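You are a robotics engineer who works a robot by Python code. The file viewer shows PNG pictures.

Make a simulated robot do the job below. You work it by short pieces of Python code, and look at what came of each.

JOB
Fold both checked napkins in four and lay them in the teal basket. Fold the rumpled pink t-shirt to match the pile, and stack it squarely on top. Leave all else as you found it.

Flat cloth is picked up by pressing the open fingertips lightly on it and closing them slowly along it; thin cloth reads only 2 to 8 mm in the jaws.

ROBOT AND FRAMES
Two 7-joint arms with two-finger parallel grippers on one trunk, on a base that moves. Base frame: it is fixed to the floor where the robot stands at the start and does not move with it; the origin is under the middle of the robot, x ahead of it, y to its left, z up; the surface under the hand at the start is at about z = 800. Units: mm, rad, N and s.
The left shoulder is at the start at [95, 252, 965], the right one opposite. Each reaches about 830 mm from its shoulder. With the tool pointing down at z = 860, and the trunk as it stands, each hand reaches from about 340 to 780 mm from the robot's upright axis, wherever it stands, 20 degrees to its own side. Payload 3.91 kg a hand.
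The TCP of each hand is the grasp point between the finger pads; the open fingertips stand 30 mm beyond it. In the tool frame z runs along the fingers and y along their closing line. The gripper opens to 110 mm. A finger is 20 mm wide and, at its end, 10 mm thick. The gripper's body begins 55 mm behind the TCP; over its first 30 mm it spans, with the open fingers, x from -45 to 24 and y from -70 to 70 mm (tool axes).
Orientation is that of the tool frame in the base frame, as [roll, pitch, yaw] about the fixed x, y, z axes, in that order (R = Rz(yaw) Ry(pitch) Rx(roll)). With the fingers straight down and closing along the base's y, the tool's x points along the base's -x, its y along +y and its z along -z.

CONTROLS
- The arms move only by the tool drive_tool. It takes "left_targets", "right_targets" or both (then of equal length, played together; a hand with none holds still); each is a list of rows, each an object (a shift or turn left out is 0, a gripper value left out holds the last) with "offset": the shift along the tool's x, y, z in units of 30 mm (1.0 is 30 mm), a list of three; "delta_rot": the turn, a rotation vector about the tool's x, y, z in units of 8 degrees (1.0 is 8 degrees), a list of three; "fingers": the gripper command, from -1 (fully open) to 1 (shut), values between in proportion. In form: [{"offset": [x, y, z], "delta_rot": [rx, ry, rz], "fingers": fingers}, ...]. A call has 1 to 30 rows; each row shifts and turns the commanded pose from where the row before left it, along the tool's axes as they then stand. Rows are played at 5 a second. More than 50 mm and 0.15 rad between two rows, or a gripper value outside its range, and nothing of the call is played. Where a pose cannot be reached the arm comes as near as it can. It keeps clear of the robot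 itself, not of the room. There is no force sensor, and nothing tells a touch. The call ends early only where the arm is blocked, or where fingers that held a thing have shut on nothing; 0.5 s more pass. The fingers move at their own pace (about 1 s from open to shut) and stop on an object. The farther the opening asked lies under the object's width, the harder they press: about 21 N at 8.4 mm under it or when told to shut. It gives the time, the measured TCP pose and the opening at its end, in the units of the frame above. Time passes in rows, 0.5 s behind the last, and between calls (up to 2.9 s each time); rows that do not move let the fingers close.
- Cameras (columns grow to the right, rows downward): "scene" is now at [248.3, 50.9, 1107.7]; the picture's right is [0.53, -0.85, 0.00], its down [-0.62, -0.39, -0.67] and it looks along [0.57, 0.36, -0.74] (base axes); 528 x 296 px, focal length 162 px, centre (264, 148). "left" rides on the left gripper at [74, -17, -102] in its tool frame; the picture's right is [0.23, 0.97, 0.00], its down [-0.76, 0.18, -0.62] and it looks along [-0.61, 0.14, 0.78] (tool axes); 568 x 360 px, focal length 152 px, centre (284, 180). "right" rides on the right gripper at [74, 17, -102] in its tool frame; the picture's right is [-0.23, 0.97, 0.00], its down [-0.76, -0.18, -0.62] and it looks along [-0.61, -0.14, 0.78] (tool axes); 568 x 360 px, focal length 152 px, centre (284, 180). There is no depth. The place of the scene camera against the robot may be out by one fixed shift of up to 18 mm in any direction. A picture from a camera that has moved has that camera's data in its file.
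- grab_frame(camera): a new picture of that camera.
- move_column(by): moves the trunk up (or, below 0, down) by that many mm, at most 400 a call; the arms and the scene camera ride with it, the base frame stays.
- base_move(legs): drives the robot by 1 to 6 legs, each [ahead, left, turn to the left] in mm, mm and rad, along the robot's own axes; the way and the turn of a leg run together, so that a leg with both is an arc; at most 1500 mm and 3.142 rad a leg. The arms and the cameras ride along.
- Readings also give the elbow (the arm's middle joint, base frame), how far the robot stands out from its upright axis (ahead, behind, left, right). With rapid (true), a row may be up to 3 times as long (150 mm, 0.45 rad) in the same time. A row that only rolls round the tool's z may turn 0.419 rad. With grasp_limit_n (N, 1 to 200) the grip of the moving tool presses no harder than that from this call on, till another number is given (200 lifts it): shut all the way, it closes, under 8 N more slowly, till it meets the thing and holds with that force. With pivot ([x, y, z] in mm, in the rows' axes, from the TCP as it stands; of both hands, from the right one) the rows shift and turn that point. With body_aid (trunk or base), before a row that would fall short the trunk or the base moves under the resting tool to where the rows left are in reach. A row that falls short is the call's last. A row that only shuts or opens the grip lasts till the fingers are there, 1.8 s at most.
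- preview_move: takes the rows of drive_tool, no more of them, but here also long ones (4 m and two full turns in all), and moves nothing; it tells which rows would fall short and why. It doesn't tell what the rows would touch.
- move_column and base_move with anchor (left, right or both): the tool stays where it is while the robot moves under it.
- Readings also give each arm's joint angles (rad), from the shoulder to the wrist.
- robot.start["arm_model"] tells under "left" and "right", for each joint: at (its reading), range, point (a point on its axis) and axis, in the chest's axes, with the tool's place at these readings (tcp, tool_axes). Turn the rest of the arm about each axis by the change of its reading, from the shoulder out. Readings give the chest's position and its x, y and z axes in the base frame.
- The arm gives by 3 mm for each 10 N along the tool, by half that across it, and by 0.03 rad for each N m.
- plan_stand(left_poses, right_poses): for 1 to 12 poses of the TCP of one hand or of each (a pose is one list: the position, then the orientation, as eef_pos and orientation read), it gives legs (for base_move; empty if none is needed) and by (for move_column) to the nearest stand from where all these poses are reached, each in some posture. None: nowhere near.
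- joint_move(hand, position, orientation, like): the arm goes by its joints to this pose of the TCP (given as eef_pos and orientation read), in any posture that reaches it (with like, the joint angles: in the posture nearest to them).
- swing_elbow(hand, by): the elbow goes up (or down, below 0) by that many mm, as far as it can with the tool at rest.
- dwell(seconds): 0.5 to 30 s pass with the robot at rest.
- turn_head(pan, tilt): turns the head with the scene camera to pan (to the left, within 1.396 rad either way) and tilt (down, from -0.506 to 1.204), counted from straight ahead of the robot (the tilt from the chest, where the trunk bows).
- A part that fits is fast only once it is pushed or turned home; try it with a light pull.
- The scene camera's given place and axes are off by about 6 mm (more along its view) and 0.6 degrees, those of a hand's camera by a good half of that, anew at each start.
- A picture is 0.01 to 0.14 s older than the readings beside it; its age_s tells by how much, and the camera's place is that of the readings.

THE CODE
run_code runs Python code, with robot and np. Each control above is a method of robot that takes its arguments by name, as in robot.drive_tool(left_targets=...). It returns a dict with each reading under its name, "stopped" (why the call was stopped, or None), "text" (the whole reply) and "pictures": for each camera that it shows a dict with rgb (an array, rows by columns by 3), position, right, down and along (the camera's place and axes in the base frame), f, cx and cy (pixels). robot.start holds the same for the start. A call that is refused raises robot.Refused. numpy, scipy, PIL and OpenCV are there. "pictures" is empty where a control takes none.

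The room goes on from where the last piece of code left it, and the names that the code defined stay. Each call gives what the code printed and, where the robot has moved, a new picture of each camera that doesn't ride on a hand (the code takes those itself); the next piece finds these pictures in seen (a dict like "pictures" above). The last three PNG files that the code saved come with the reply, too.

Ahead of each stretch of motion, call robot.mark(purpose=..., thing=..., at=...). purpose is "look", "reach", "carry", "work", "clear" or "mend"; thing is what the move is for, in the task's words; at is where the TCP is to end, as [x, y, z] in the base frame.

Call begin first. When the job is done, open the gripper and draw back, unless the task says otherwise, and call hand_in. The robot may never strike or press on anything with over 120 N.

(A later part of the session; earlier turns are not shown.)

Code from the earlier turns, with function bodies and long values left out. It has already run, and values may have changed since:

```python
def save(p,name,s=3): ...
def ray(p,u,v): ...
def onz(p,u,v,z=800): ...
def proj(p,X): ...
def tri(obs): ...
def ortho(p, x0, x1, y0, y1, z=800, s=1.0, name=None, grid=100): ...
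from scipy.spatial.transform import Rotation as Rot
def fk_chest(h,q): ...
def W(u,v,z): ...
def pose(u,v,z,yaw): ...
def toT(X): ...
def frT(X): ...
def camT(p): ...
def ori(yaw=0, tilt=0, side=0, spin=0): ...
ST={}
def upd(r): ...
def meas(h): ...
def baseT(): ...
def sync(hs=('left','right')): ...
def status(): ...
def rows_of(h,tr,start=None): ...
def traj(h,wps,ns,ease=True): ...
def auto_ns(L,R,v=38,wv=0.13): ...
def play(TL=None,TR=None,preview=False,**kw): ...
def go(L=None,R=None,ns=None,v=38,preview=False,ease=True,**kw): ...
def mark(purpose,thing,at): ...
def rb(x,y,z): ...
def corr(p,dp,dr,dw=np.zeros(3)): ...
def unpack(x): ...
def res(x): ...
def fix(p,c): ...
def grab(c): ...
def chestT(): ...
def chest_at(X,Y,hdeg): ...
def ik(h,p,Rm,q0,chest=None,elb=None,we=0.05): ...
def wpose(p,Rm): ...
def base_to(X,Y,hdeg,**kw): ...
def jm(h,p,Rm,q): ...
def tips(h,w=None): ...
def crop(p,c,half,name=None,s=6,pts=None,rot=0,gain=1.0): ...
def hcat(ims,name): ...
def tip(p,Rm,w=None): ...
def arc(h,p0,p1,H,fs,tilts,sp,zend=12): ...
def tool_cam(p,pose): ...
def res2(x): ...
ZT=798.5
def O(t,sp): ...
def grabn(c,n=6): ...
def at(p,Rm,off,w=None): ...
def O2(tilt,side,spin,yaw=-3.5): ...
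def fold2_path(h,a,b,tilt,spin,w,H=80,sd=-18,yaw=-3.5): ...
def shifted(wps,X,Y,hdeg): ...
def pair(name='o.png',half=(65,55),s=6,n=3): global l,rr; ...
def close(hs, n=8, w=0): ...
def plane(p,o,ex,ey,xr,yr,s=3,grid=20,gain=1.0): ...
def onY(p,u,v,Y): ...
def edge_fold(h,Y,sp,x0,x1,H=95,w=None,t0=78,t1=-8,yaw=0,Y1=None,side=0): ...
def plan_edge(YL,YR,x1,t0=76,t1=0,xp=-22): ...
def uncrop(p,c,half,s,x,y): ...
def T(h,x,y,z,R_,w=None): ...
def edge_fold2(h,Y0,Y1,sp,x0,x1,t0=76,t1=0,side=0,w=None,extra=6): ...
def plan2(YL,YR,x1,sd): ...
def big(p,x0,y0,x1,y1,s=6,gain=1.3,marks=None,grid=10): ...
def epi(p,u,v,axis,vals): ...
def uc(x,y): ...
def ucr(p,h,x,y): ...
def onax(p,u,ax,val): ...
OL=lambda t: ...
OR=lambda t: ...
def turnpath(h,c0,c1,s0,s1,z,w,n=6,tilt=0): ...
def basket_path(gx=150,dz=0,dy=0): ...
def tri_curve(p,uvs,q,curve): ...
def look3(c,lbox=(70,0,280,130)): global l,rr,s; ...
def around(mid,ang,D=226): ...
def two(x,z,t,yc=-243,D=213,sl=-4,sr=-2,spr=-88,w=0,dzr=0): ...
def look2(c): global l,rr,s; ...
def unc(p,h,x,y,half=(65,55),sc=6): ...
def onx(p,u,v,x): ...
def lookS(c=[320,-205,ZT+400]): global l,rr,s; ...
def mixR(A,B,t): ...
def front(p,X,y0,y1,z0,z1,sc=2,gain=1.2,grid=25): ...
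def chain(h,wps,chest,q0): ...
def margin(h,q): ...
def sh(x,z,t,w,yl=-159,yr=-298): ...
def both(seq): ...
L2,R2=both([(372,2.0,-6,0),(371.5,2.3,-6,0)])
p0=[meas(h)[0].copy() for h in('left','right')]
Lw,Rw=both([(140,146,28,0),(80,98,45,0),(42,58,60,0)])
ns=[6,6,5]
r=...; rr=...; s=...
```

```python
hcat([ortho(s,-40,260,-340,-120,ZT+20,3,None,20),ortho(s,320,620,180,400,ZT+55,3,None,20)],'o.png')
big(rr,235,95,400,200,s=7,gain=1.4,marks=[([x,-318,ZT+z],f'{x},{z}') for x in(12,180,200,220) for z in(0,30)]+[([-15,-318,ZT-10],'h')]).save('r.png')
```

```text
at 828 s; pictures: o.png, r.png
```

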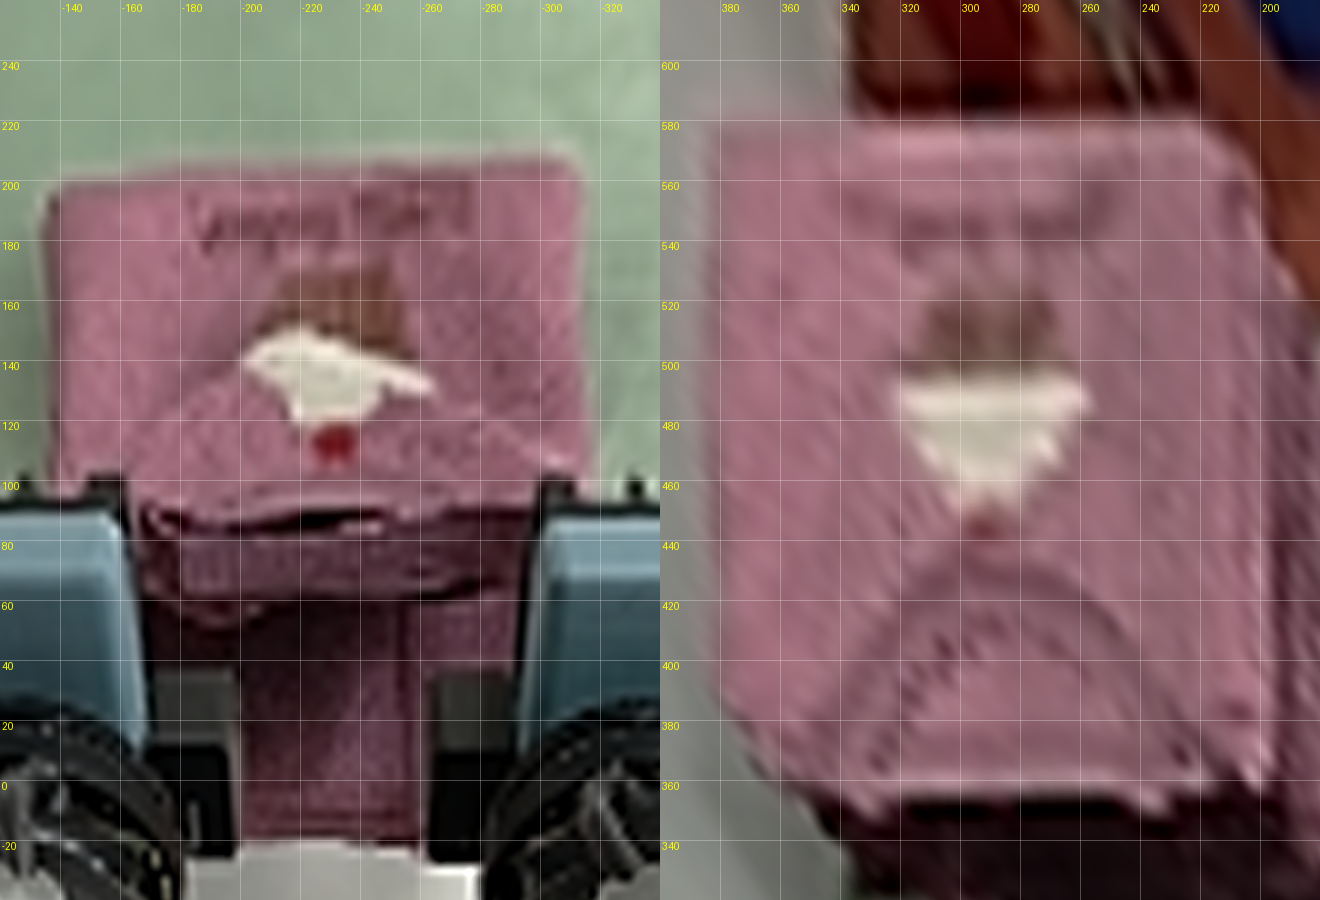

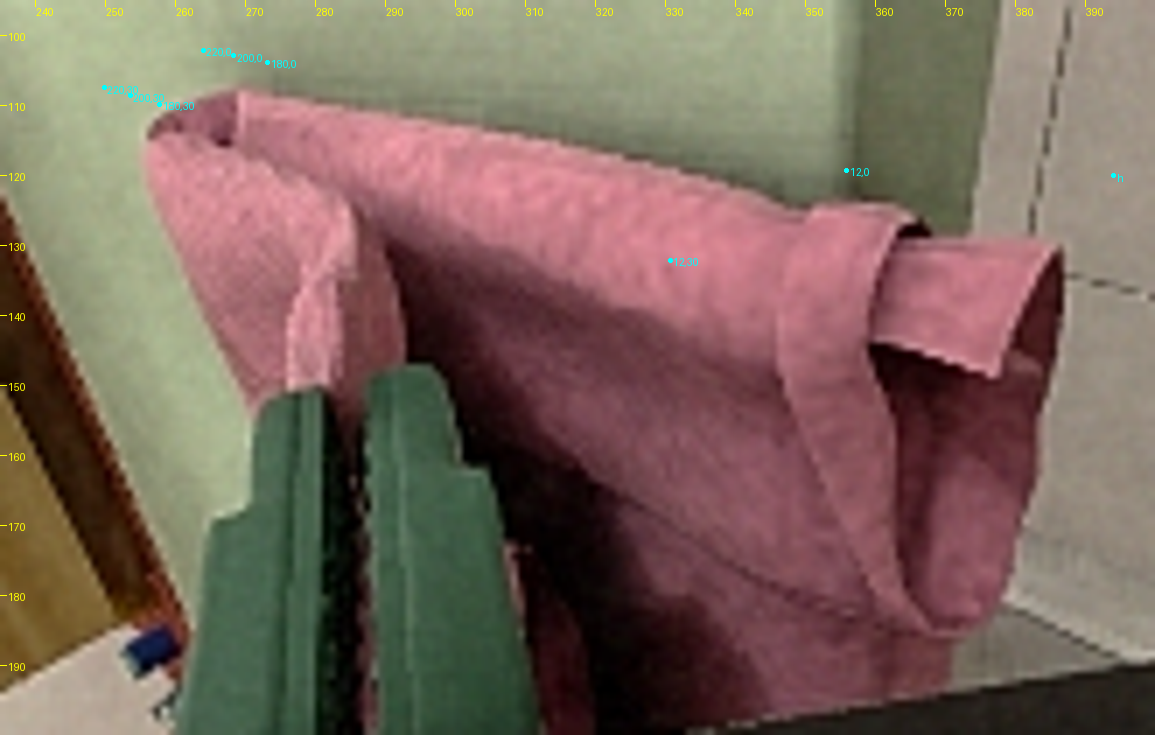

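```python
Lw,Rw=both([(22,38,68,0),(13,24,72,0)])
L2,R2=both([(13,24,72,16),(-20,26,72,18),(-55,28,72,24)])
r=go(Lw+L2,Rw+R2,ns=[4,3,4,4,4],preview=True)
if 'every row' in r['text']:
    r=go(Lw,Rw,ns=[4,3]);status()
    s=grabn('scene',6);l=grabn('left',2);rr=grabn('right',2)
    hcat([big(l,190,80,340,215,s=5,gain=1.7),big(rr,235,80,385,215,s=5,gain=1.4)],'a.png');ortho(s,-40,260,-340,-120,ZT+25,3,'o.png',20)
```

```text
PREVIEW every row is in reach
left tcp [ -15.4 -158.8  831.2] cmd-meas [-0.1 -0.2 -0.5] dang 0.003 w 4.1 elb [-73. 108. 984.] q [ 1.8   0.34 -2.09  2.27 -0.17 -1.96  0.43]
right tcp [ -16.5 -297.7  833.9] cmd-meas [ 0.9 -0.3  0.3] dang 0.005 w 4.2 elb [ -68. -562.  988.] q [ 1.82  0.32 -2.09  2.27 -0.14 -1.97  0.44]
base [-449. -233.] 0.1 out [470.0, 300.0, 410.0, 410.0] chest [-393. -231. 1103.] t 832.0
at 832 s; pictures: scene, a.png, o.png
```

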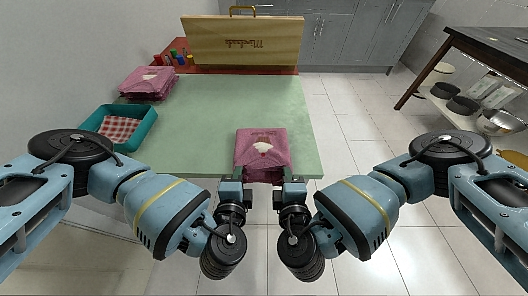

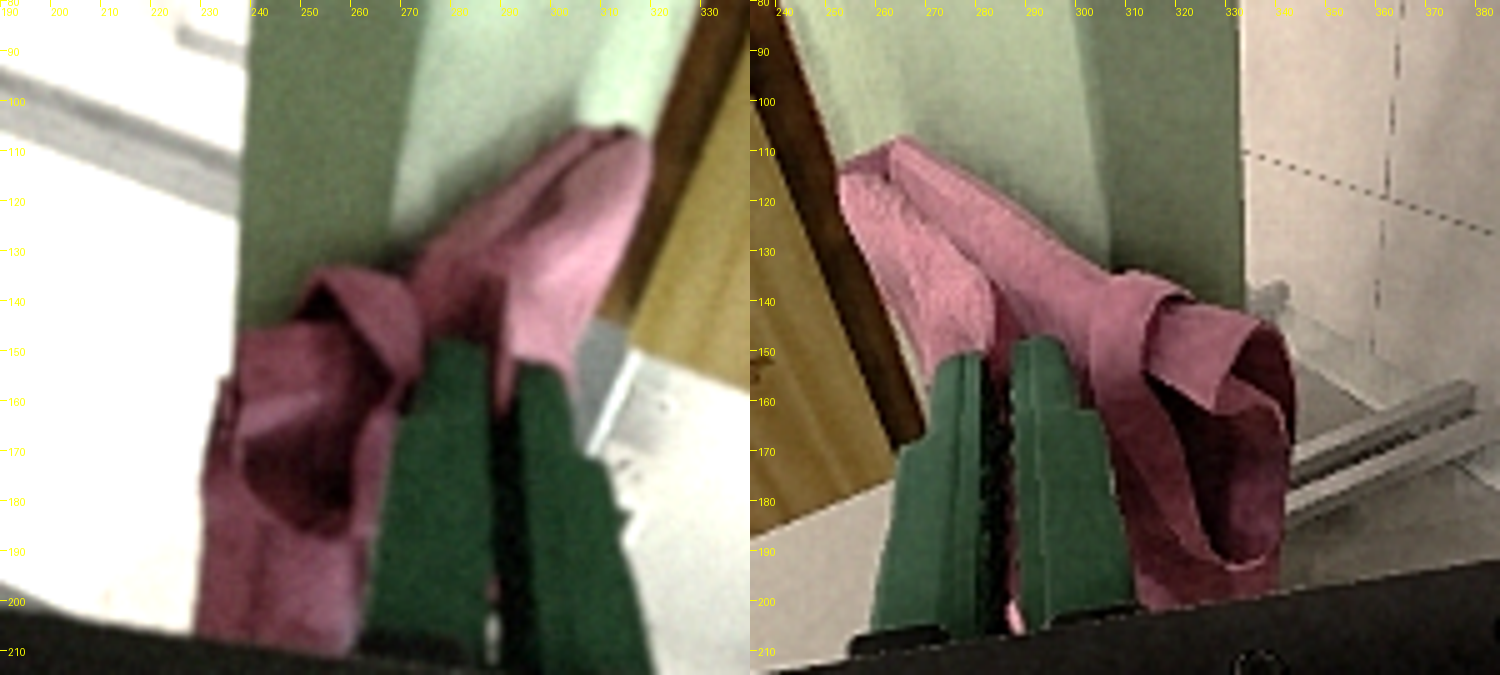

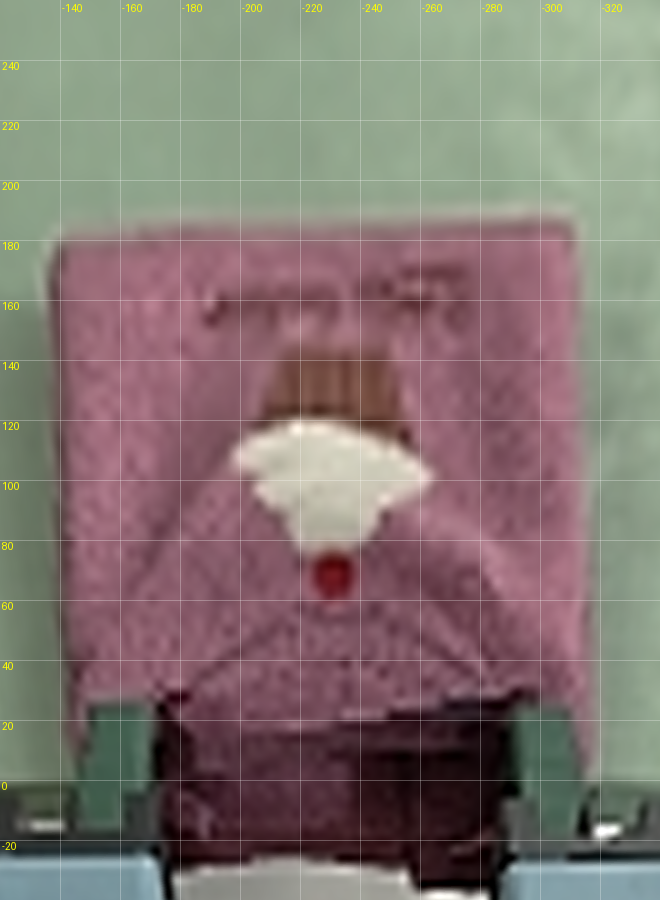

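```python
s=grabn('scene',12)
big(s,225,120,305,200,s=12,gain=1.7,grid=5,marks=[([13,y,ZT+24],'') for y in(-159,-229,-298)]+[([-30,y,ZT+30],'n') for y in(-180,-283)]).save('s.png')
save(l,'l.png',2);save(rr,'r.png',2)
```

```text
at 832 s; pictures: s.png, l.png, r.png
```

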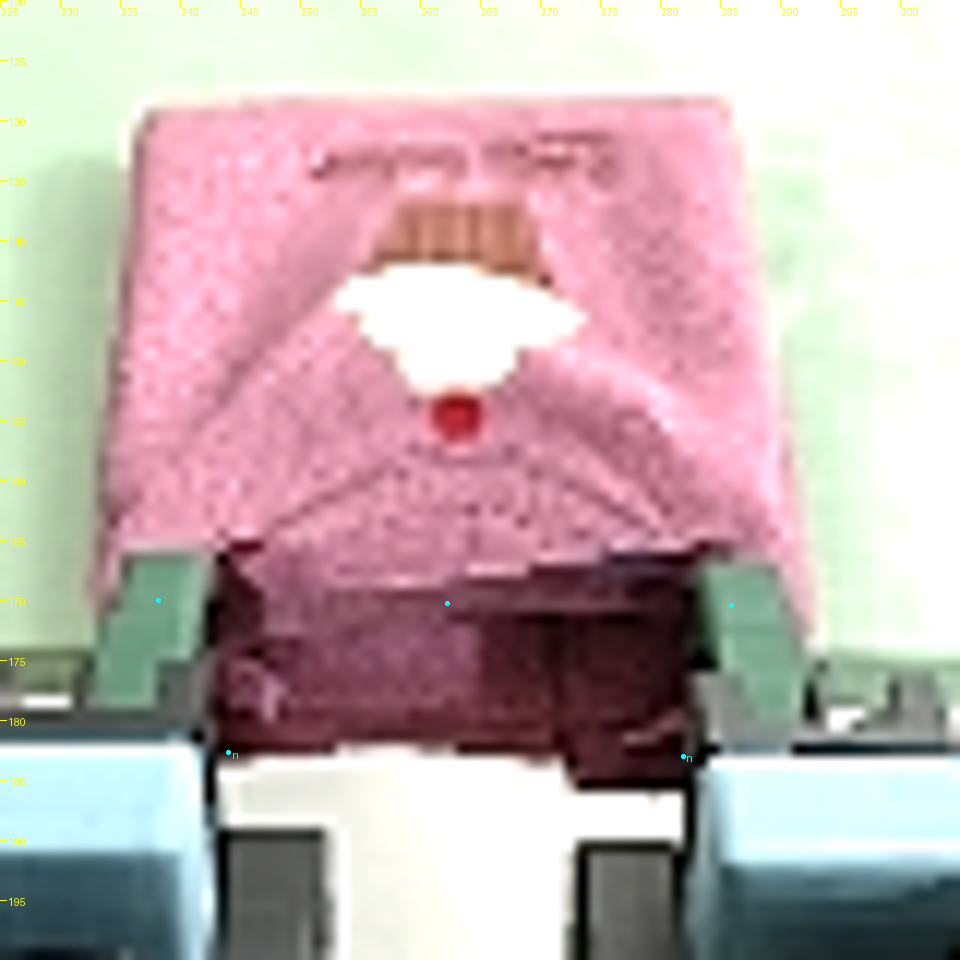

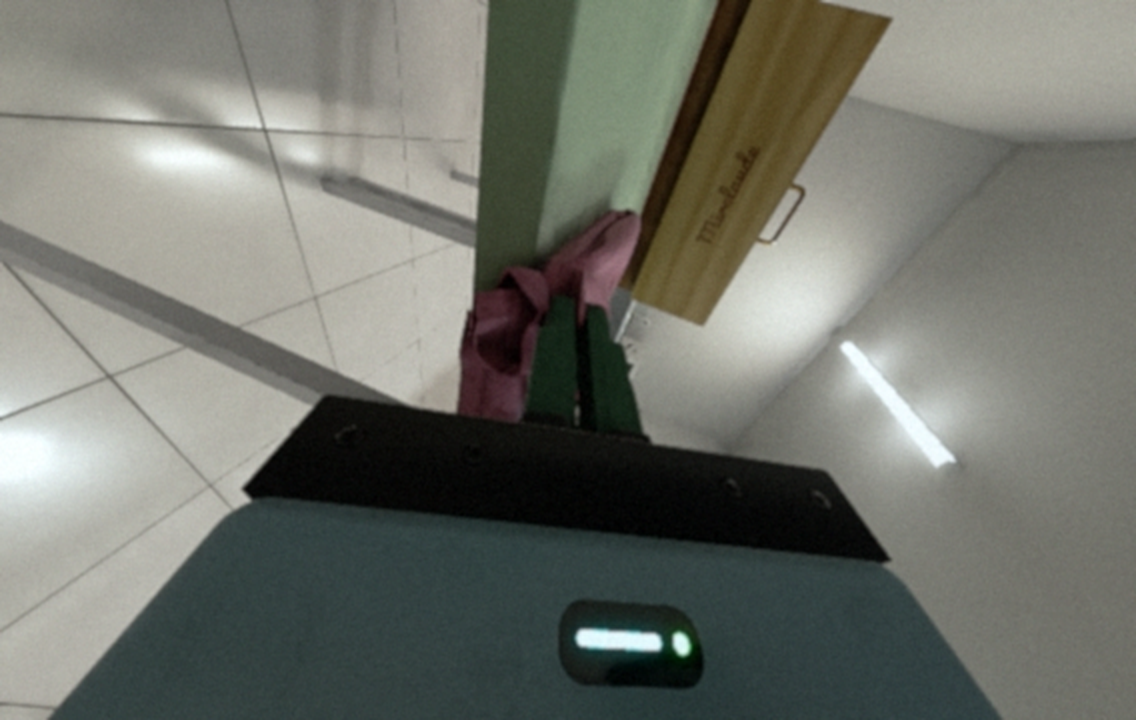

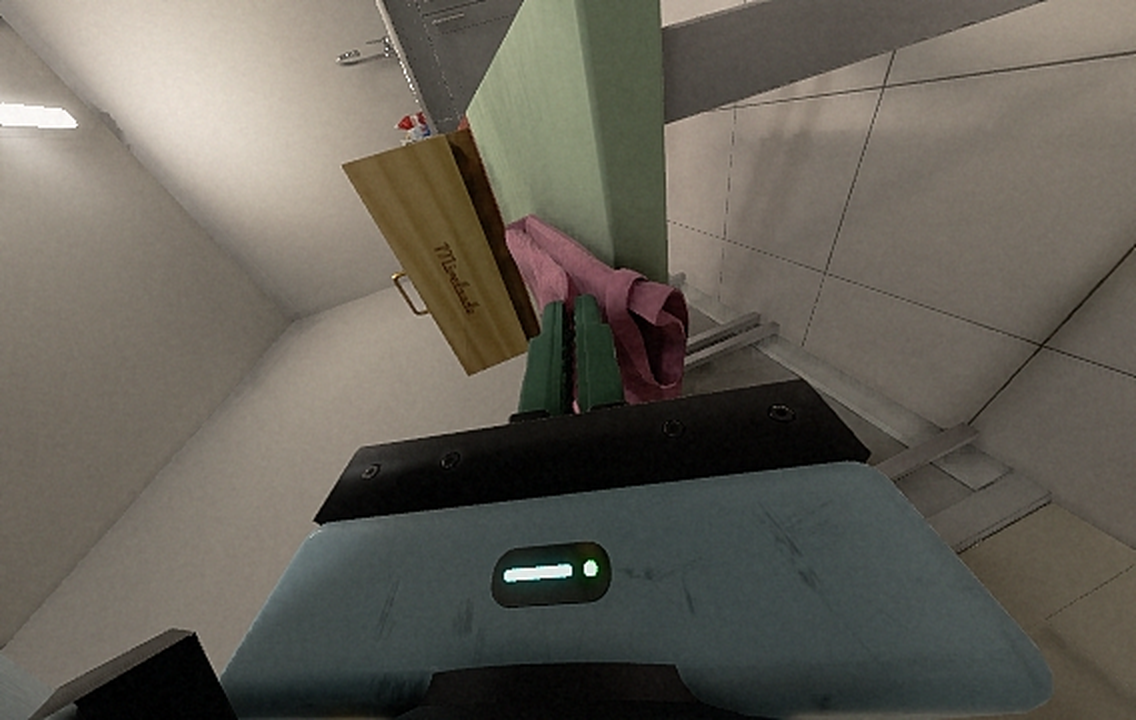

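```python
Lw,Rw=both([(14,50,76,0),(14,50.3,76,13),(14,50.6,76,13)])
ns=[4,4,3]
r=go(Lw,Rw,ns=ns,preview=True)
if 'every row' in r['text']:
    mark('mend','t-shirt collar, uncurled',[-15,-229,856])
    r=go(Lw,Rw,ns=ns);status()
    s=grabn('scene',10);l=grabn('left',2);rr=grabn('right',2)
    big(s,225,120,305,200,s=12,gain=1.6,grid=5,marks=[([14,y,ZT+50],'') for y in(-159,-229,-298)]).save('s.png')
    hcat([big(l,190,80,340,215,s=5,gain=1.7),big(rr,235,80,385,215,s=5,gain=1.4)],'a.png')
```

```text
PREVIEW every row is in reach
left tcp [ -15.6 -158.5  855.3] cmd-meas [ 0.5 -0.5 -0. ] dang 0.006 w 13.0 elb [-70. 108. 987.] q [ 1.82  0.34 -2.07  2.31 -0.22 -2.01  0.38]
right tcp [ -15.3 -298.2  858.2] cmd-meas [0.2 0.2 0.6] dang 0.004 w 12.7 elb [ -75. -573.  974.] q [ 1.77  0.35 -2.02  2.31 -0.25 -2.    0.32]
base [-449. -233.] 0.1 out [470.0, 300.0, 410.0, 420.0] chest [-392. -231. 1101.] t 839.2
at 840 s; pictures: scene, s.png, a.png
```

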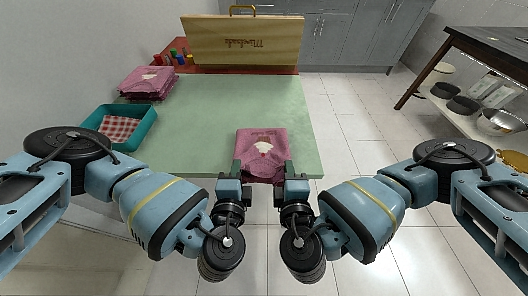

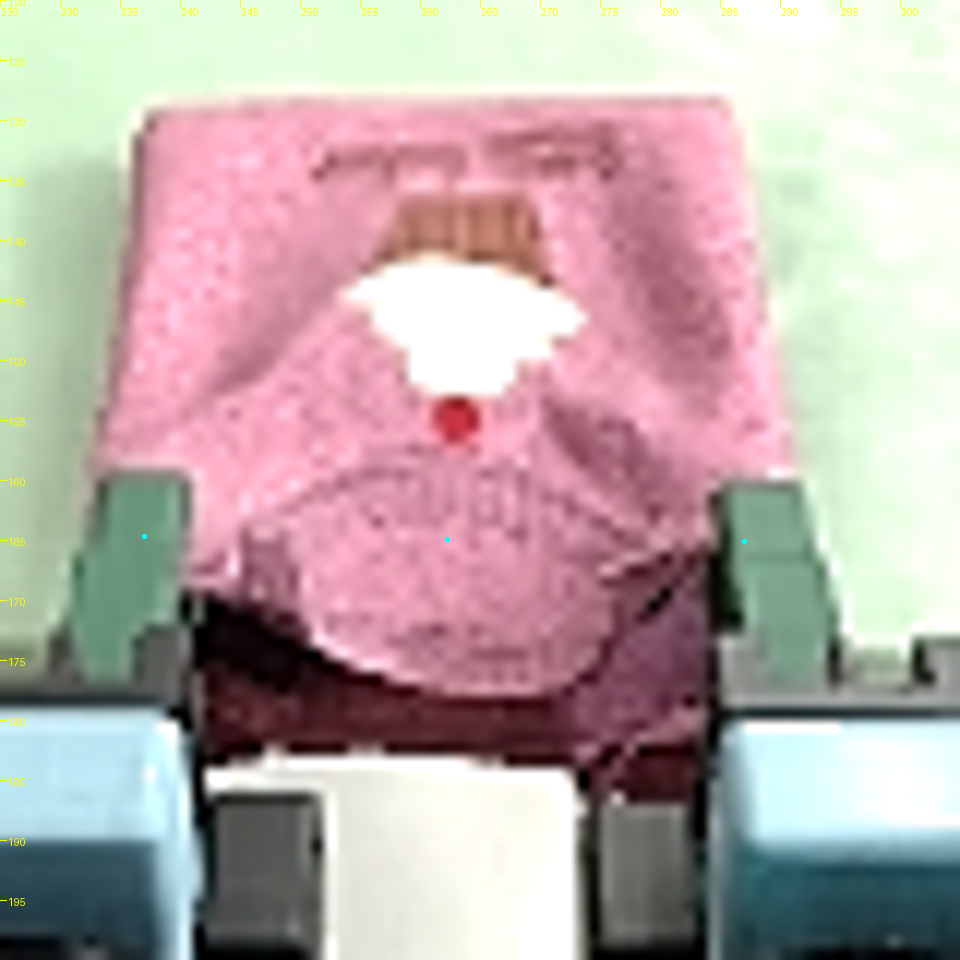

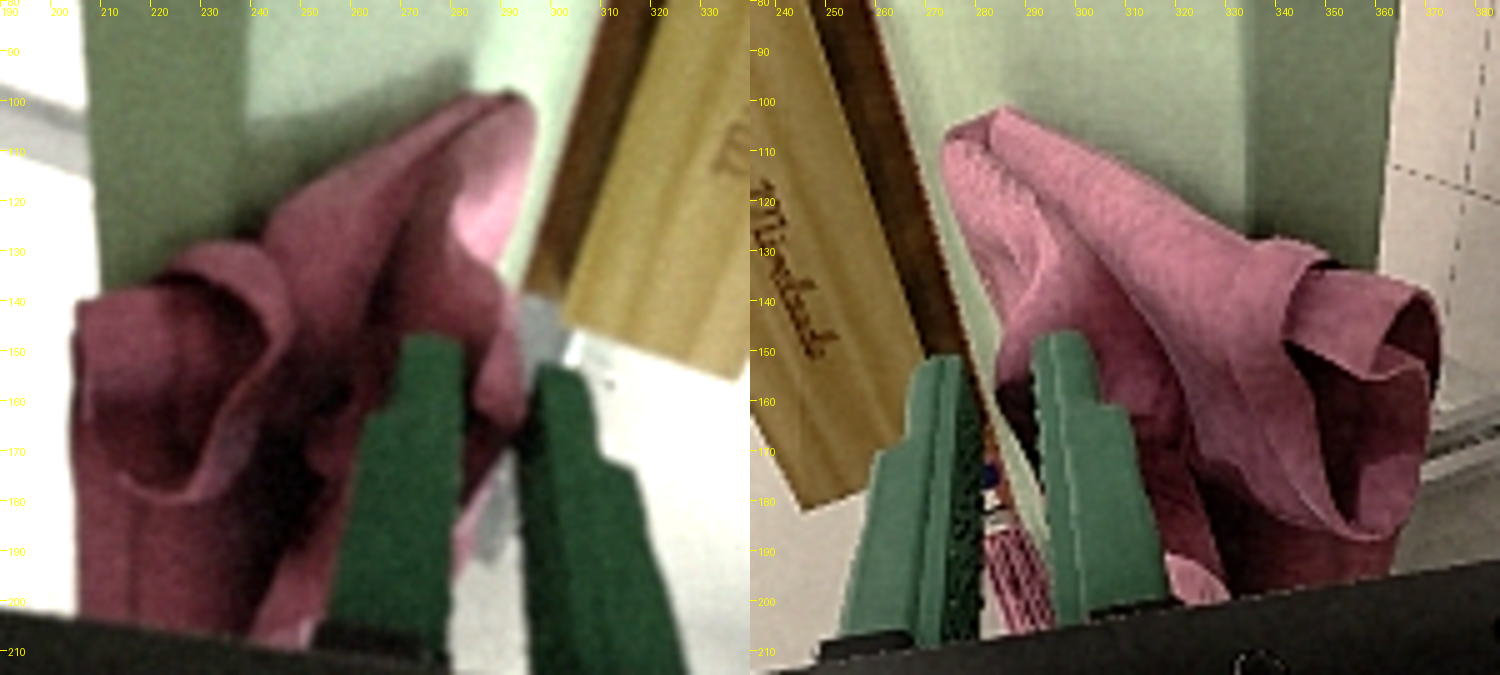

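```python
Lw,Rw=both([(14,27,74,14),(-22,27,74,16),(-62,40,72,40)])
ns=[4,5,4]
r=go(Lw,Rw,ns=ns,preview=True)
if 'every row' in r['text']:
    mark('clear','t-shirt',[-90,-229,848])
    r=go(Lw,Rw,ns=ns);status()
    s=grabn('scene',12);l=grabn('left',3);rr=grabn('right',3)
    big(s,225,120,305,200,s=12,gain=1.3,grid=5).save('s.png')
    hcat([big(l,190,80,340,215,s=5,gain=1.7).rotate(90,expand=True),big(rr,235,80,385,215,s=5,gain=1.4).rotate(-90,expand=True)],'a.png')
```

```text
PREVIEW every row is in reach
left tcp [ -90.9 -158.3  847.7] cmd-meas [ 0.3 -0.7 -1. ] dang 0.006 w 40.0 elb [-174.  129.  848.] q [ 1.24  0.42 -1.74  2.43 -0.69 -2.01 -0.15]
right tcp [ -91.1 -298.1  850.3] cmd-meas [ 0.6  0.1 -0.1] dang 0.004 w 39.8 elb [-176. -585.  843.] q [ 1.22  0.4  -1.71  2.43 -0.7  -2.01 -0.18]
base [-449. -233.] 0.1 out [400.0, 300.0, 430.0, 420.0] chest [-393. -231. 1102.] t 846.5
at 847 s; pictures: scene, s.png, a.png
```

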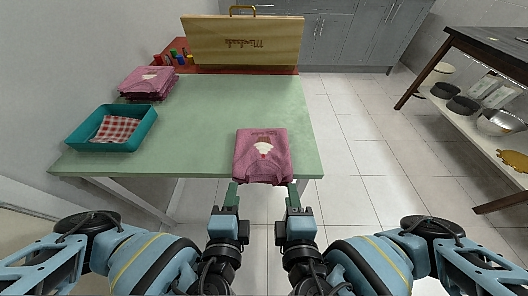

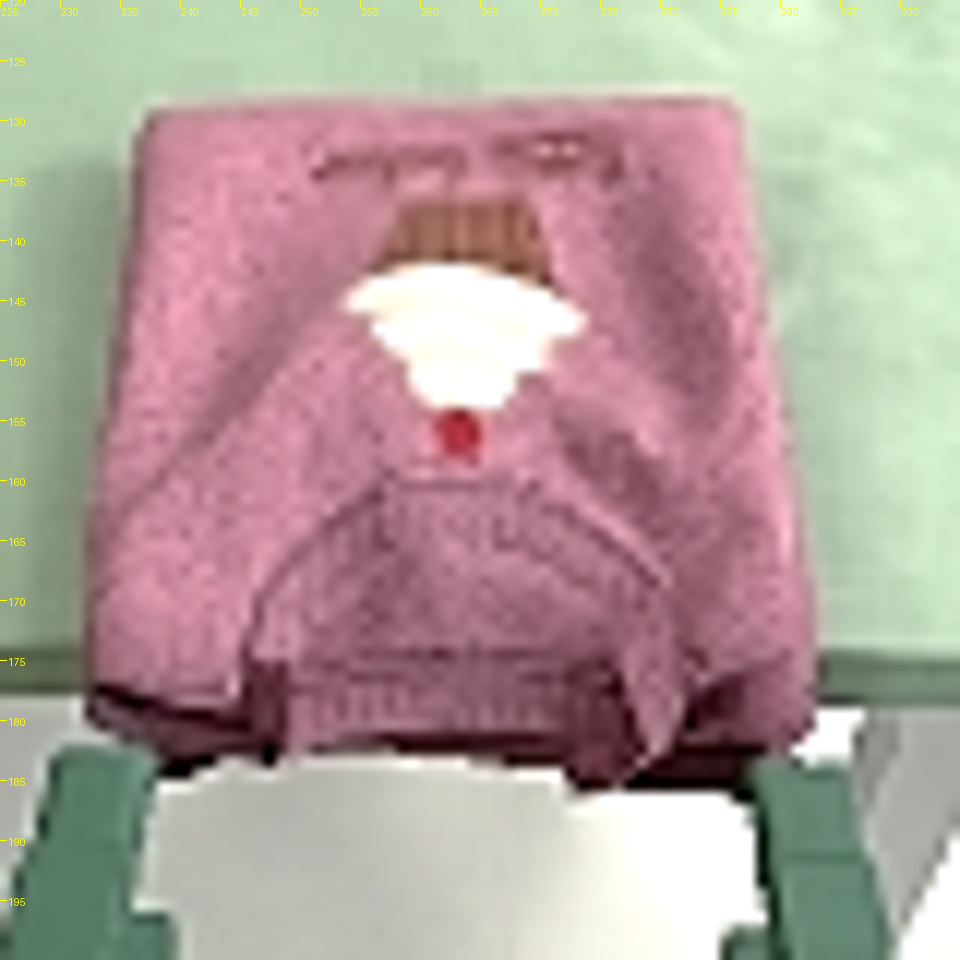

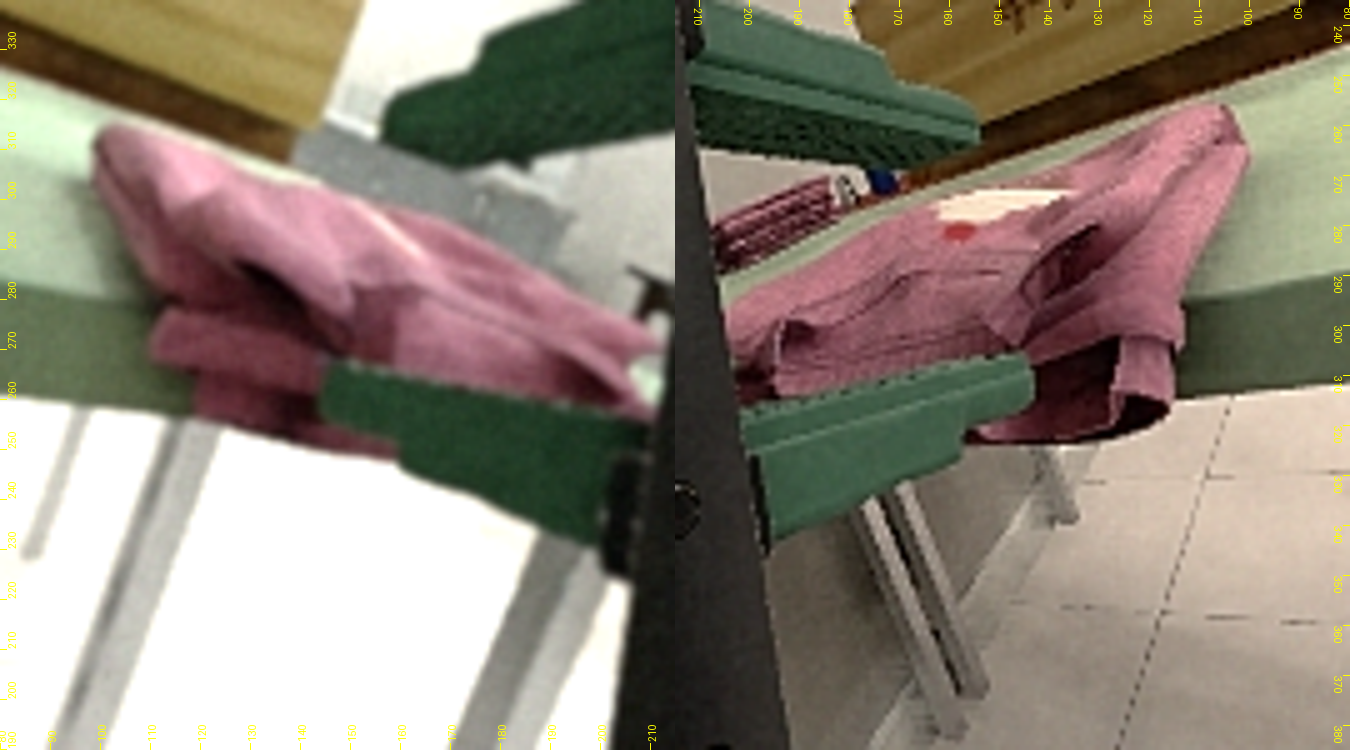

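```python
hcat([ortho(s,-60,240,-340,-120,ZT+22,3,None,20),ortho(s,320,620,180,400,ZT+55,3,None,20)],'o.png')
for n,obs in {'neckR':[(rr,146,0),],}.items():pass
big(rr,255,95,335,205,s=10,gain=1.5).save('r.png')
big(l,240,95,320,215,s=10,gain=1.7).save('l.png')
```

```text
at 847 s; pictures: o.png, r.png, l.png
```

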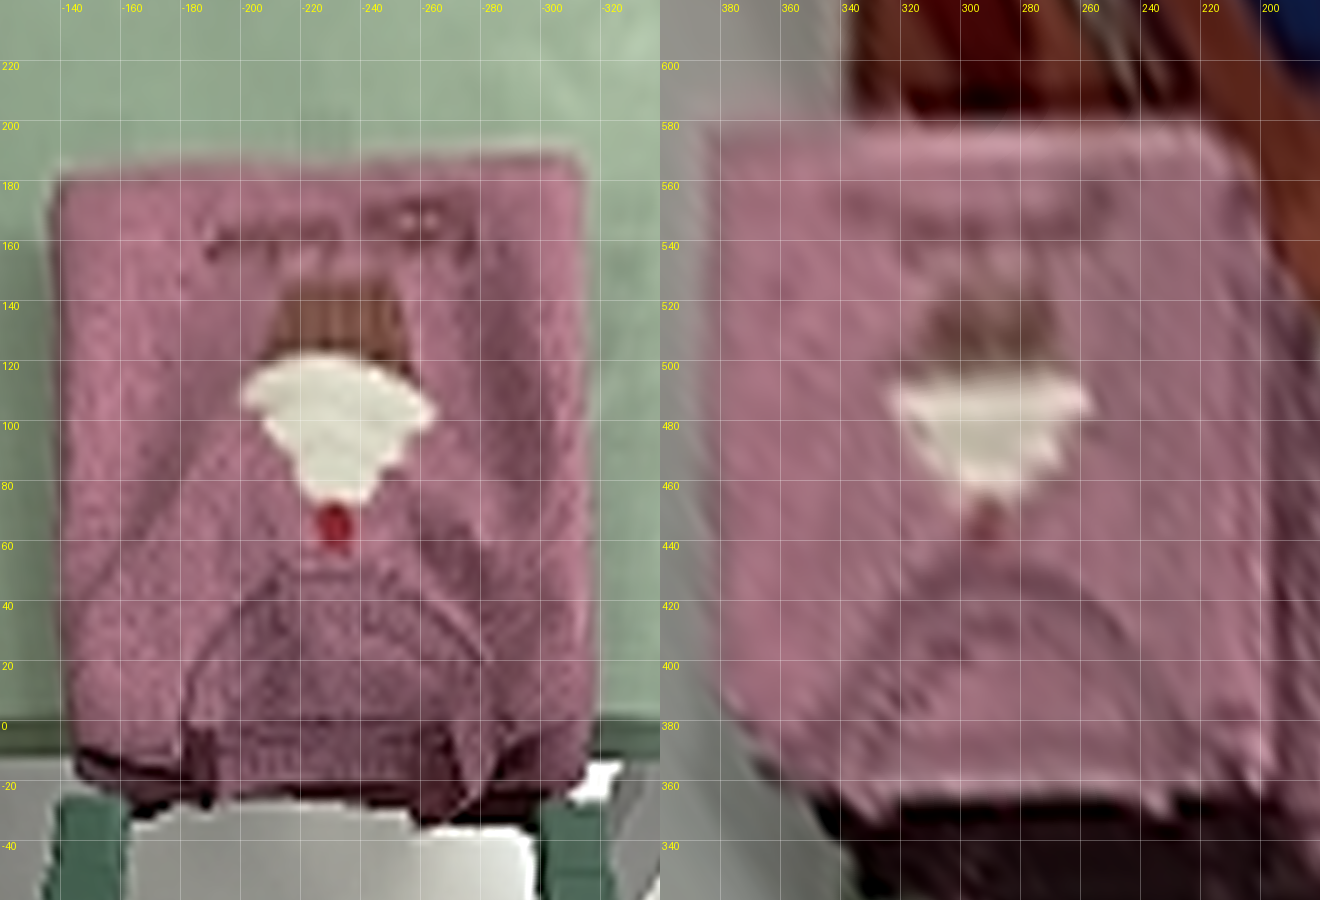

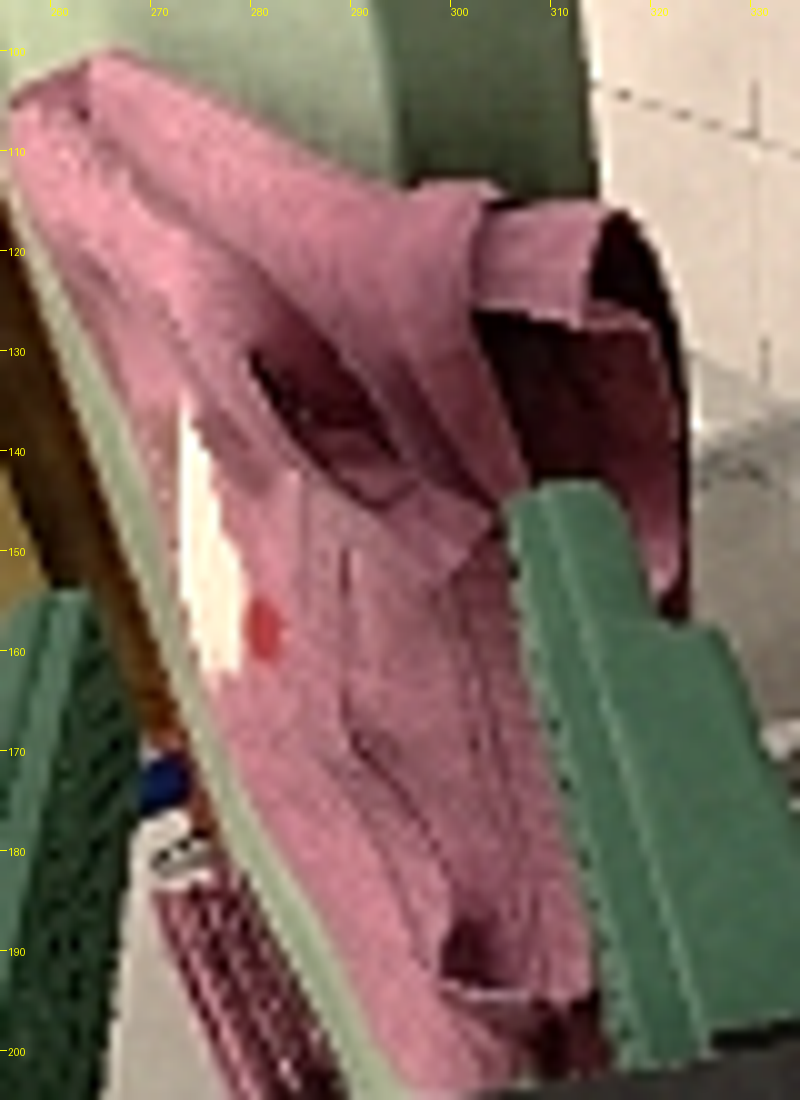

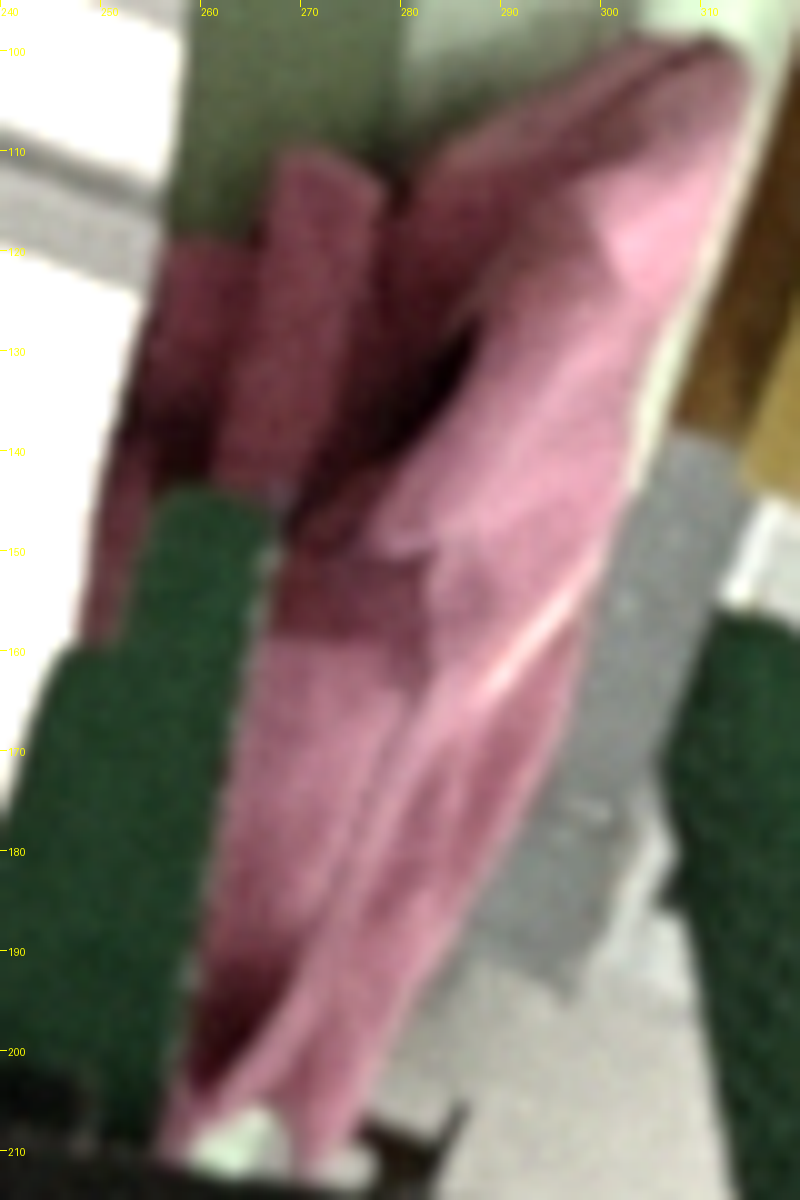

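```python
SL,SR=22,28
def pk(x,z,t,w,yc=-223.5,D=115,yaw=0):
    d=Rot.from_euler('z',yaw,degrees=True).apply([0,D/2,0])
    return T('left',x+d[0],yc+d[1],z,ori(yaw,t,SL,-90),w),T('right',x-d[0],yc-d[1],z,ori(yaw,t,SR,90),w)
def pks(seq):
    a=[pk(*q) for q in seq];return [x[0] for x in a],[x[1] for x in a]
seq=[(-32,3,60,92),(21,2,60,92),(23,-22,60,70),(6,-22,60,70),(6,0,72,80),(6,5,72,0),(20,60,60,0),(110,170,35,0),(150,250,30,0)]
Lw,Rw=pks(seq);ns=[6,5,4,4,4,8,4,6,4]
r=go(Lw,Rw,ns=ns,preview=True)
for h,W_ in(('left',Lw),('right',Rw)):
    for q,e,el in chain(h,W_,None,ST[h+'_joint angles']):print(h,q.round(2),round(e,1),el.round())
```

```text
PREVIEW left hand would fall short: row 20, 21, 22, 23 (row 20: the arm would meet the robot's body; short by 36.0 mm and 0.087 rad; another posture of the arm reaches the last pose; with body_aid the robot looks for a place from which the rows are in reach)
left [ 0.81  0.09 -1.21  2.11 -0.9  -2.   -0.6 ] 0.0 [-273.   24.  774.]
left [ 0.88  0.08 -1.11  2.   -0.8  -1.9  -0.6 ] 0.0 [-250.   20.  782.]
left [ 0.85  0.09 -1.12  1.95 -0.8  -1.85 -0.54] 0.0 [-257.   25.  779.]
left [ 0.83  0.1  -1.15  1.98 -0.83 -1.88 -0.54] 0.0 [-265.   27.  776.]
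left [ 0.84  0.14 -1.23  1.98 -0.99 -1.84 -0.43] 0.0 [-263.   39.  777.]
left [ 0.85  0.13 -1.23  1.99 -0.99 -1.84 -0.44] 0.0 [-262.   38.  778.]
left [ 0.92  0.01 -1.06  2.1  -0.83 -2.   -0.77] 0.0 [-234.   -2.  790.]
left [ 1.18 -0.39 -0.5   1.81 -0.78 -2.   -1.39] 31.9 [-171. -119.  868.]
left [ 1.49 -0.39 -0.38  1.57 -0.64 -2.   -1.41] 57.4 [-111. -115.  941.]
right [ 1.35  0.77 -1.65  2.44 -0.3  -1.2   0.03] 0.0 [-187. -692.  912.]
right [ 1.43  0.76 -1.6   2.31 -0.18 -1.07  0.03] 0.0 [-171. -691.  929.]
right [ 1.39  0.75 -1.62  2.25 -0.25 -1.02  0.06] 0.0 [-176. -688.  919.]
right [ 1.36  0.76 -1.63  2.3  -0.28 -1.06  0.06] 0.0 [-182. -690.  914.]
right [ 1.3   0.76 -1.64  2.3  -0.57 -1.08  0.07] 0.0 [-193. -690.  903.]
right [ 1.31  0.76 -1.64  2.31 -0.55 -1.09  0.06] 0.0 [-192. -690.  904.]
right [ 1.54  0.77 -1.54  2.43 -0.01 -1.17 -0.02] 0.0 [-154. -693.  955.]
right [ 1.87  0.65 -1.17  2.03  1.1  -1.24 -0.39] 0.0 [ -98. -662. 1038.]
right [ 2.03  0.54 -1.08  1.75  1.34 -1.37 -0.54] 0.0 [ -75. -630. 1084.]
at 847 s; pictures: scene
```

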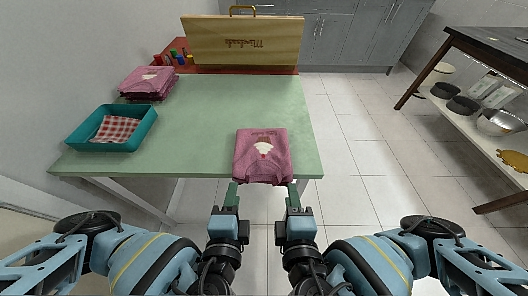

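```python
def chest_hi(X,Y,hdeg,z):
    # chest place by trunk height, from the readings at 1103 and 1249
    f=(1249-z)/(1249-1103);off=-2+57*f**0.6 if f>0 else -2;pitch=30.3*f**0.6 if f>0 else 0
    Q=Rot.from_euler('z',hdeg,degrees=True).as_matrix()
    return Q@np.array([off,0,z])+[X,Y,0],Q@Rot.from_euler('y',pitch,degrees=True).as_matrix()
SL,SR=22,32
seq=[(-32,3,60,92),(21,2,60,92),(23,-22,60,70),(6,-22,60,70),(6,0,72,80),(6,5,72,0),(20,60,62,0),(80,150,52,0),(110,200,48,0)]
Lw,Rw=pks(seq)
ch=chest_at(-440,-380,20);qq={}
for h,W_ in(('left',Lw),('right',Rw)):
    for q,e,el in chain(h,W_,ch,ST[h+'_joint angles']):print(h,q.round(2),round(e,1),el.round())
    qq[h]=q
pl=[(480,250,50,0,295.5),(480,215,50,0,295.5),(440,178,48,0,295.5),(412,125,46,0,295.5),(404,70,45,0,295.5),(370,105,45,20,295.5)]
Lp,Rp_=pks(pl)
for B in[(-200,-110,20,1180),(-210,-90,20,1180),(-220,-70,15,1180),(-220,-110,20,1140)]:
    print(B);ch=chest_hi(*B)
    for h,W_ in(('left',Lp),('right',Rp_)):
        o=chain(h,W_,ch,qq[h]);print(' ',h,[round(x[1]) for x in o],'J4',[round(x[0][3],2) for x in o],'elb',[x[2].round().tolist() for x in o][1::2])
```

```text
left [ 1.3   0.38 -1.55  2.22 -0.33 -1.9  -0.27] 0.0 [-281.   49.  861.]
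left [ 1.35  0.33 -1.49  2.06 -0.26 -1.79 -0.29] 0.0 [-261.   40.  871.]
left [ 1.32  0.33 -1.52  2.01 -0.29 -1.74 -0.25] 0.0 [-267.   38.  864.]
left [ 1.3   0.35 -1.54  2.06 -0.31 -1.77 -0.25] 0.0 [-274.   42.  861.]
left [ 1.3   0.37 -1.61  2.07 -0.53 -1.75 -0.14] 0.0 [-280.   46.  860.]
left [ 1.31  0.37 -1.6   2.08 -0.52 -1.76 -0.15] 0.0 [-278.   47.  862.]
left [ 1.41  0.31 -1.43  2.16 -0.21 -1.89 -0.35] 0.0 [-245.   41.  887.]
left [ 1.61  0.16 -1.16  1.99  0.15 -1.97 -0.58] 0.0 [-186.   12.  946.]
left [ 1.73  0.08 -1.06  1.83  0.27 -2.   -0.68] 0.0 [-161.   -6.  986.]
right [ 1.21  0.58 -1.59  2.4  -0.43 -1.56  0.08] 0.0 [ -57. -672.  862.]
right [ 1.28  0.65 -1.52  2.33 -0.32 -1.41  0.11] 0.0 [ -42. -690.  886.]
right [ 1.25  0.65 -1.54  2.27 -0.37 -1.35  0.14] 0.0 [ -48. -693.  880.]
right [ 1.23  0.63 -1.56  2.29 -0.4  -1.4   0.14] 0.0 [ -53. -689.  873.]
right [ 1.22  0.61 -1.63  2.28 -0.64 -1.45  0.09] 0.0 [ -56. -684.  868.]
right [ 1.23  0.61 -1.62  2.29 -0.63 -1.46  0.08] 0.0 [ -54. -683.  869.]
right [ 1.35  0.63 -1.45  2.44 -0.22 -1.53  0.02] 0.0 [ -27. -679.  899.]
right [ 1.59  0.67 -1.13  2.39  0.41 -1.51 -0.06] 0.0 [  11. -679.  966.]
right [ 1.7   0.67 -1.01  2.28  0.66 -1.51 -0.13] 0.0 [  24. -674.  999.]
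(-200, -110, 20, 1180)
  left [0, 0, 0, 0, 0, 0] J4 [np.float64(1.12), np.float64(1.12), np.float64(1.32), np.float64(1.4), np.float64(1.35), np.float64(1.57)] elb [[27.0, 329.0, 1081.0], [-27.0, 362.0, 1028.0], [-61.0, 381.0, 1015.0]]
  right [0, 0, 0, 0, 0, 0] J4 [np.float64(0.9), np.float64(0.89), np.float64(1.05), np.float64(1.1), np.float64(1.03), np.float64(1.22)] elb [[218.0, -162.0, 1107.0], [208.0, -179.0, 1049.0], [201.0, -185.0, 1028.0]]
(-210, -90, 20, 1180)
  left [0, 0, 0, 0, 0, 0] J4 [np.float64(1.08), np.float64(1.08), np.float64(1.29), np.float64(1.37), np.float64(1.33), np.float64(1.55)] elb [[28.0, 334.0, 1084.0], [-25.0, 370.0, 1029.0], [-57.0, 390.0, 1014.0]]
  right [0, 0, 0, 0, 0, 0] J4 [np.float64(0.97), np.float64(0.96), np.float64(1.12), np.float64(1.16), np.float64(1.1), np.float64(1.29)] elb [[218.0, -161.0, 1103.0], [206.0, -179.0, 1045.0], [198.0, -184.0, 1024.0]]
(-220, -70, 15, 1180)
  left [0, 0, 0, 0, 0, 0] J4 [np.float64(1.19), np.float64(1.19), np.float64(1.38), np.float64(1.46), np.float64(1.41), np.float64(1.63)] elb [[36.0, 360.0, 1078.0], [-15.0, 394.0, 1027.0], [-46.0, 413.0, 1014.0]]
  right [0, 0, 0, 0, 0, 0] J4 [np.float64(0.84), np.float64(0.82), np.float64(1.02), np.float64(1.08), np.float64(1.01), np.float64(1.22)] elb [[187.0, -147.0, 1109.0], [178.0, -171.0, 1047.0], [171.0, -180.0, 1025.0]]
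(-220, -110, 20, 1140)
  left [0, 0, 0, 0, 0, 0] J4 [np.float64(1.05), np.float64(1.06), np.float64(1.28), np.float64(1.39), np.float64(1.37), np.float64(1.57)] elb [[31.0, 321.0, 1060.0], [-23.0, 360.0, 1000.0], [-56.0, 381.0, 984.0]]
  right [0, 0, 0, 0, 0, 0] J4 [np.float64(0.85), np.float64(0.86), np.float64(1.05), np.float64(1.13), np.float64(1.09), np.float64(1.26)] elb [[211.0, -156.0, 1086.0], [206.0, -177.0, 1024.0], [200.0, -183.0, 1004.0]]
at 847 s; pictures: none, as the robot has not moved
```

```python
res=[]
for bx in(-200,-220,-240):
  for by in(-130,-170,-210):
    for hd in(20,28,35):
      for z in(1103,1180):
        ch=chest_hi(bx,by,hd,z);row=[]
        for h,W_ in(('left',Lp),('right',Rp_)):
            o=chain(h,[W_[0],W_[1],W_[4],W_[5]],ch,qq[h]);row.append(o)
        e=max(x[1] for o in row for x in o);j4=min(x[0][3] for o in row for x in o);ey=max(x[2][1] for x in row[0]);ez=min(x[2][2] for o in row for x in o)
        mg=min(margin(h,x[0])[[1,5]].min() for h,o in zip(('left','right'),row) for x in o)
        if e<1 and j4>0.55:res.append((round(ey),bx,by,hd,z,round(j4,2),round(ez),round(mg,2)))
for x in sorted(res)[:14]:print([float(v) for v in x])
```

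```text
[304.0, -200.0, -170.0, 28.0, 1180.0, 0.64, 1019.0, 0.32]
[316.0, -220.0, -170.0, 28.0, 1103.0, 0.56, 963.0, 0.32]
[327.0, -200.0, -170.0, 28.0, 1103.0, 0.8, 956.0, 0.34]
[337.0, -200.0, -130.0, 28.0, 1180.0, 0.78, 1015.0, 0.47]
[347.0, -220.0, -130.0, 28.0, 1103.0, 0.71, 959.0, 0.41]
[355.0, -220.0, -130.0, 20.0, 1180.0, 0.55, 1014.0, 0.15]
[358.0, -200.0, -130.0, 28.0, 1103.0, 0.9, 952.0, 0.49]
[363.0, -240.0, -130.0, 20.0, 1103.0, 0.55, 956.0, 0.15]
[366.0, -200.0, -130.0, 20.0, 1180.0, 0.74, 1009.0, 0.21]
[373.0, -220.0, -130.0, 20.0, 1103.0, 0.73, 950.0, 0.21]
[382.0, -200.0, -130.0, 20.0, 1103.0, 0.87, 945.0, 0.24]
at 847 s; pictures: none, as the robot has not moved
```

```python
PB=(-430,-400,28);BB=(-210,-172,28)
ch=chest_at(*PB)
for h,W_ in(('left',Lw),('right',Rw)):
    o=chain(h,W_,ch,ST[h+'_joint angles']);print(h,[round(x[1]) for x in o],[round(float(margin(h,x[0]).min()),2) for x in o])
# where the hands ride to
b=baseT()
for h in('left','right'):
    p,Rm=meas(h);tp=p+30*Rm[:,2];Q=Rot.from_euler('z',np.radians(28)-b[2]).as_matrix();print(h,(Q@(tp-[b[0],b[1],0])+[PB[0],PB[1],0]).round())
```

```text
left [0, 0, 0, 0, 0, 0, 0, 0, 0] [0.22, 0.33, 0.37, 0.34, 0.37, 0.36, 0.23, 0.13, 0.11]
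right [0, 0, 0, 0, 0, 0, 1, 0, 0] [0.07, 0.12, 0.18, 0.16, 0.19, 0.17, 0.01, 0.02, 0.12]
left [-124. -153.  839.]
right [ -58. -277.  841.]
at 847 s; pictures: none, as the robot has not moved
```

```python
PB=(-455,-392,28)
mark('reach','folded t-shirt, open end',[-20,-237,815])
r=base_to(*PB);status()
r=go(Lw[:6],Rw[:6],ns=[8,5,4,4,4,8],preview=True)
if 'every row' in r['text']:
    r=go(Lw[:1],Rw[:1],ns=[8]);status()
    s=grabn('scene',8);l=grabn('left',3);rr=grabn('right',3)
    ortho(s,-80,240,-340,-120,ZT+22,3,'o.png',20)
    hcat([big(l,200,60,350,215,s=5,gain=1.7).rotate(90,expand=True),big(rr,220,60,370,215,s=5,gain=1.4).rotate(-90,expand=True)],'a.png')
```

```text
base stop: None
left tcp [-172.2 -158.8  847.2] cmd-meas [0. 0. 0.] dang 0.000 w 40.0 elb [-381.   56.  848.] q [ 1.24  0.42 -1.74  2.43 -0.69 -2.01 -0.15]
right tcp [-106.8 -281.9  849.9] cmd-meas [0. 0. 0.] dang 0.000 w 39.8 elb [ -48. -575.  843.] q [ 1.22  0.4  -1.71  2.43 -0.7  -2.01 -0.18]
base [-452. -389.] 28.1 out [400.0, 300.0, 430.0, 420.0] chest [-405. -364. 1102.] t 848.8
PREVIEW every row is in reach
left tcp [ -55.7 -176.8  814.3] cmd-meas [-0.4 -0.4  0. ] dang 0.003 w 92.2 elb [-356.   14.  833.] q [ 1.18  0.26 -1.4   2.09 -0.38 -1.7  -0.48]
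right tcp [ -53.8 -296.9  816.5] cmd-meas [-0.2  0.   0.1] dang 0.003 w 91.9 elb [ -50. -669.  859.] q [ 1.1   0.67 -1.47  2.44 -0.48 -1.58  0.08]
base [-452. -389.] 28.1 out [510.0, 300.0, 380.0, 500.0] chest [-405. -364. 1102.] t 850.8
at 851 s; pictures: scene, o.png, a.png
```

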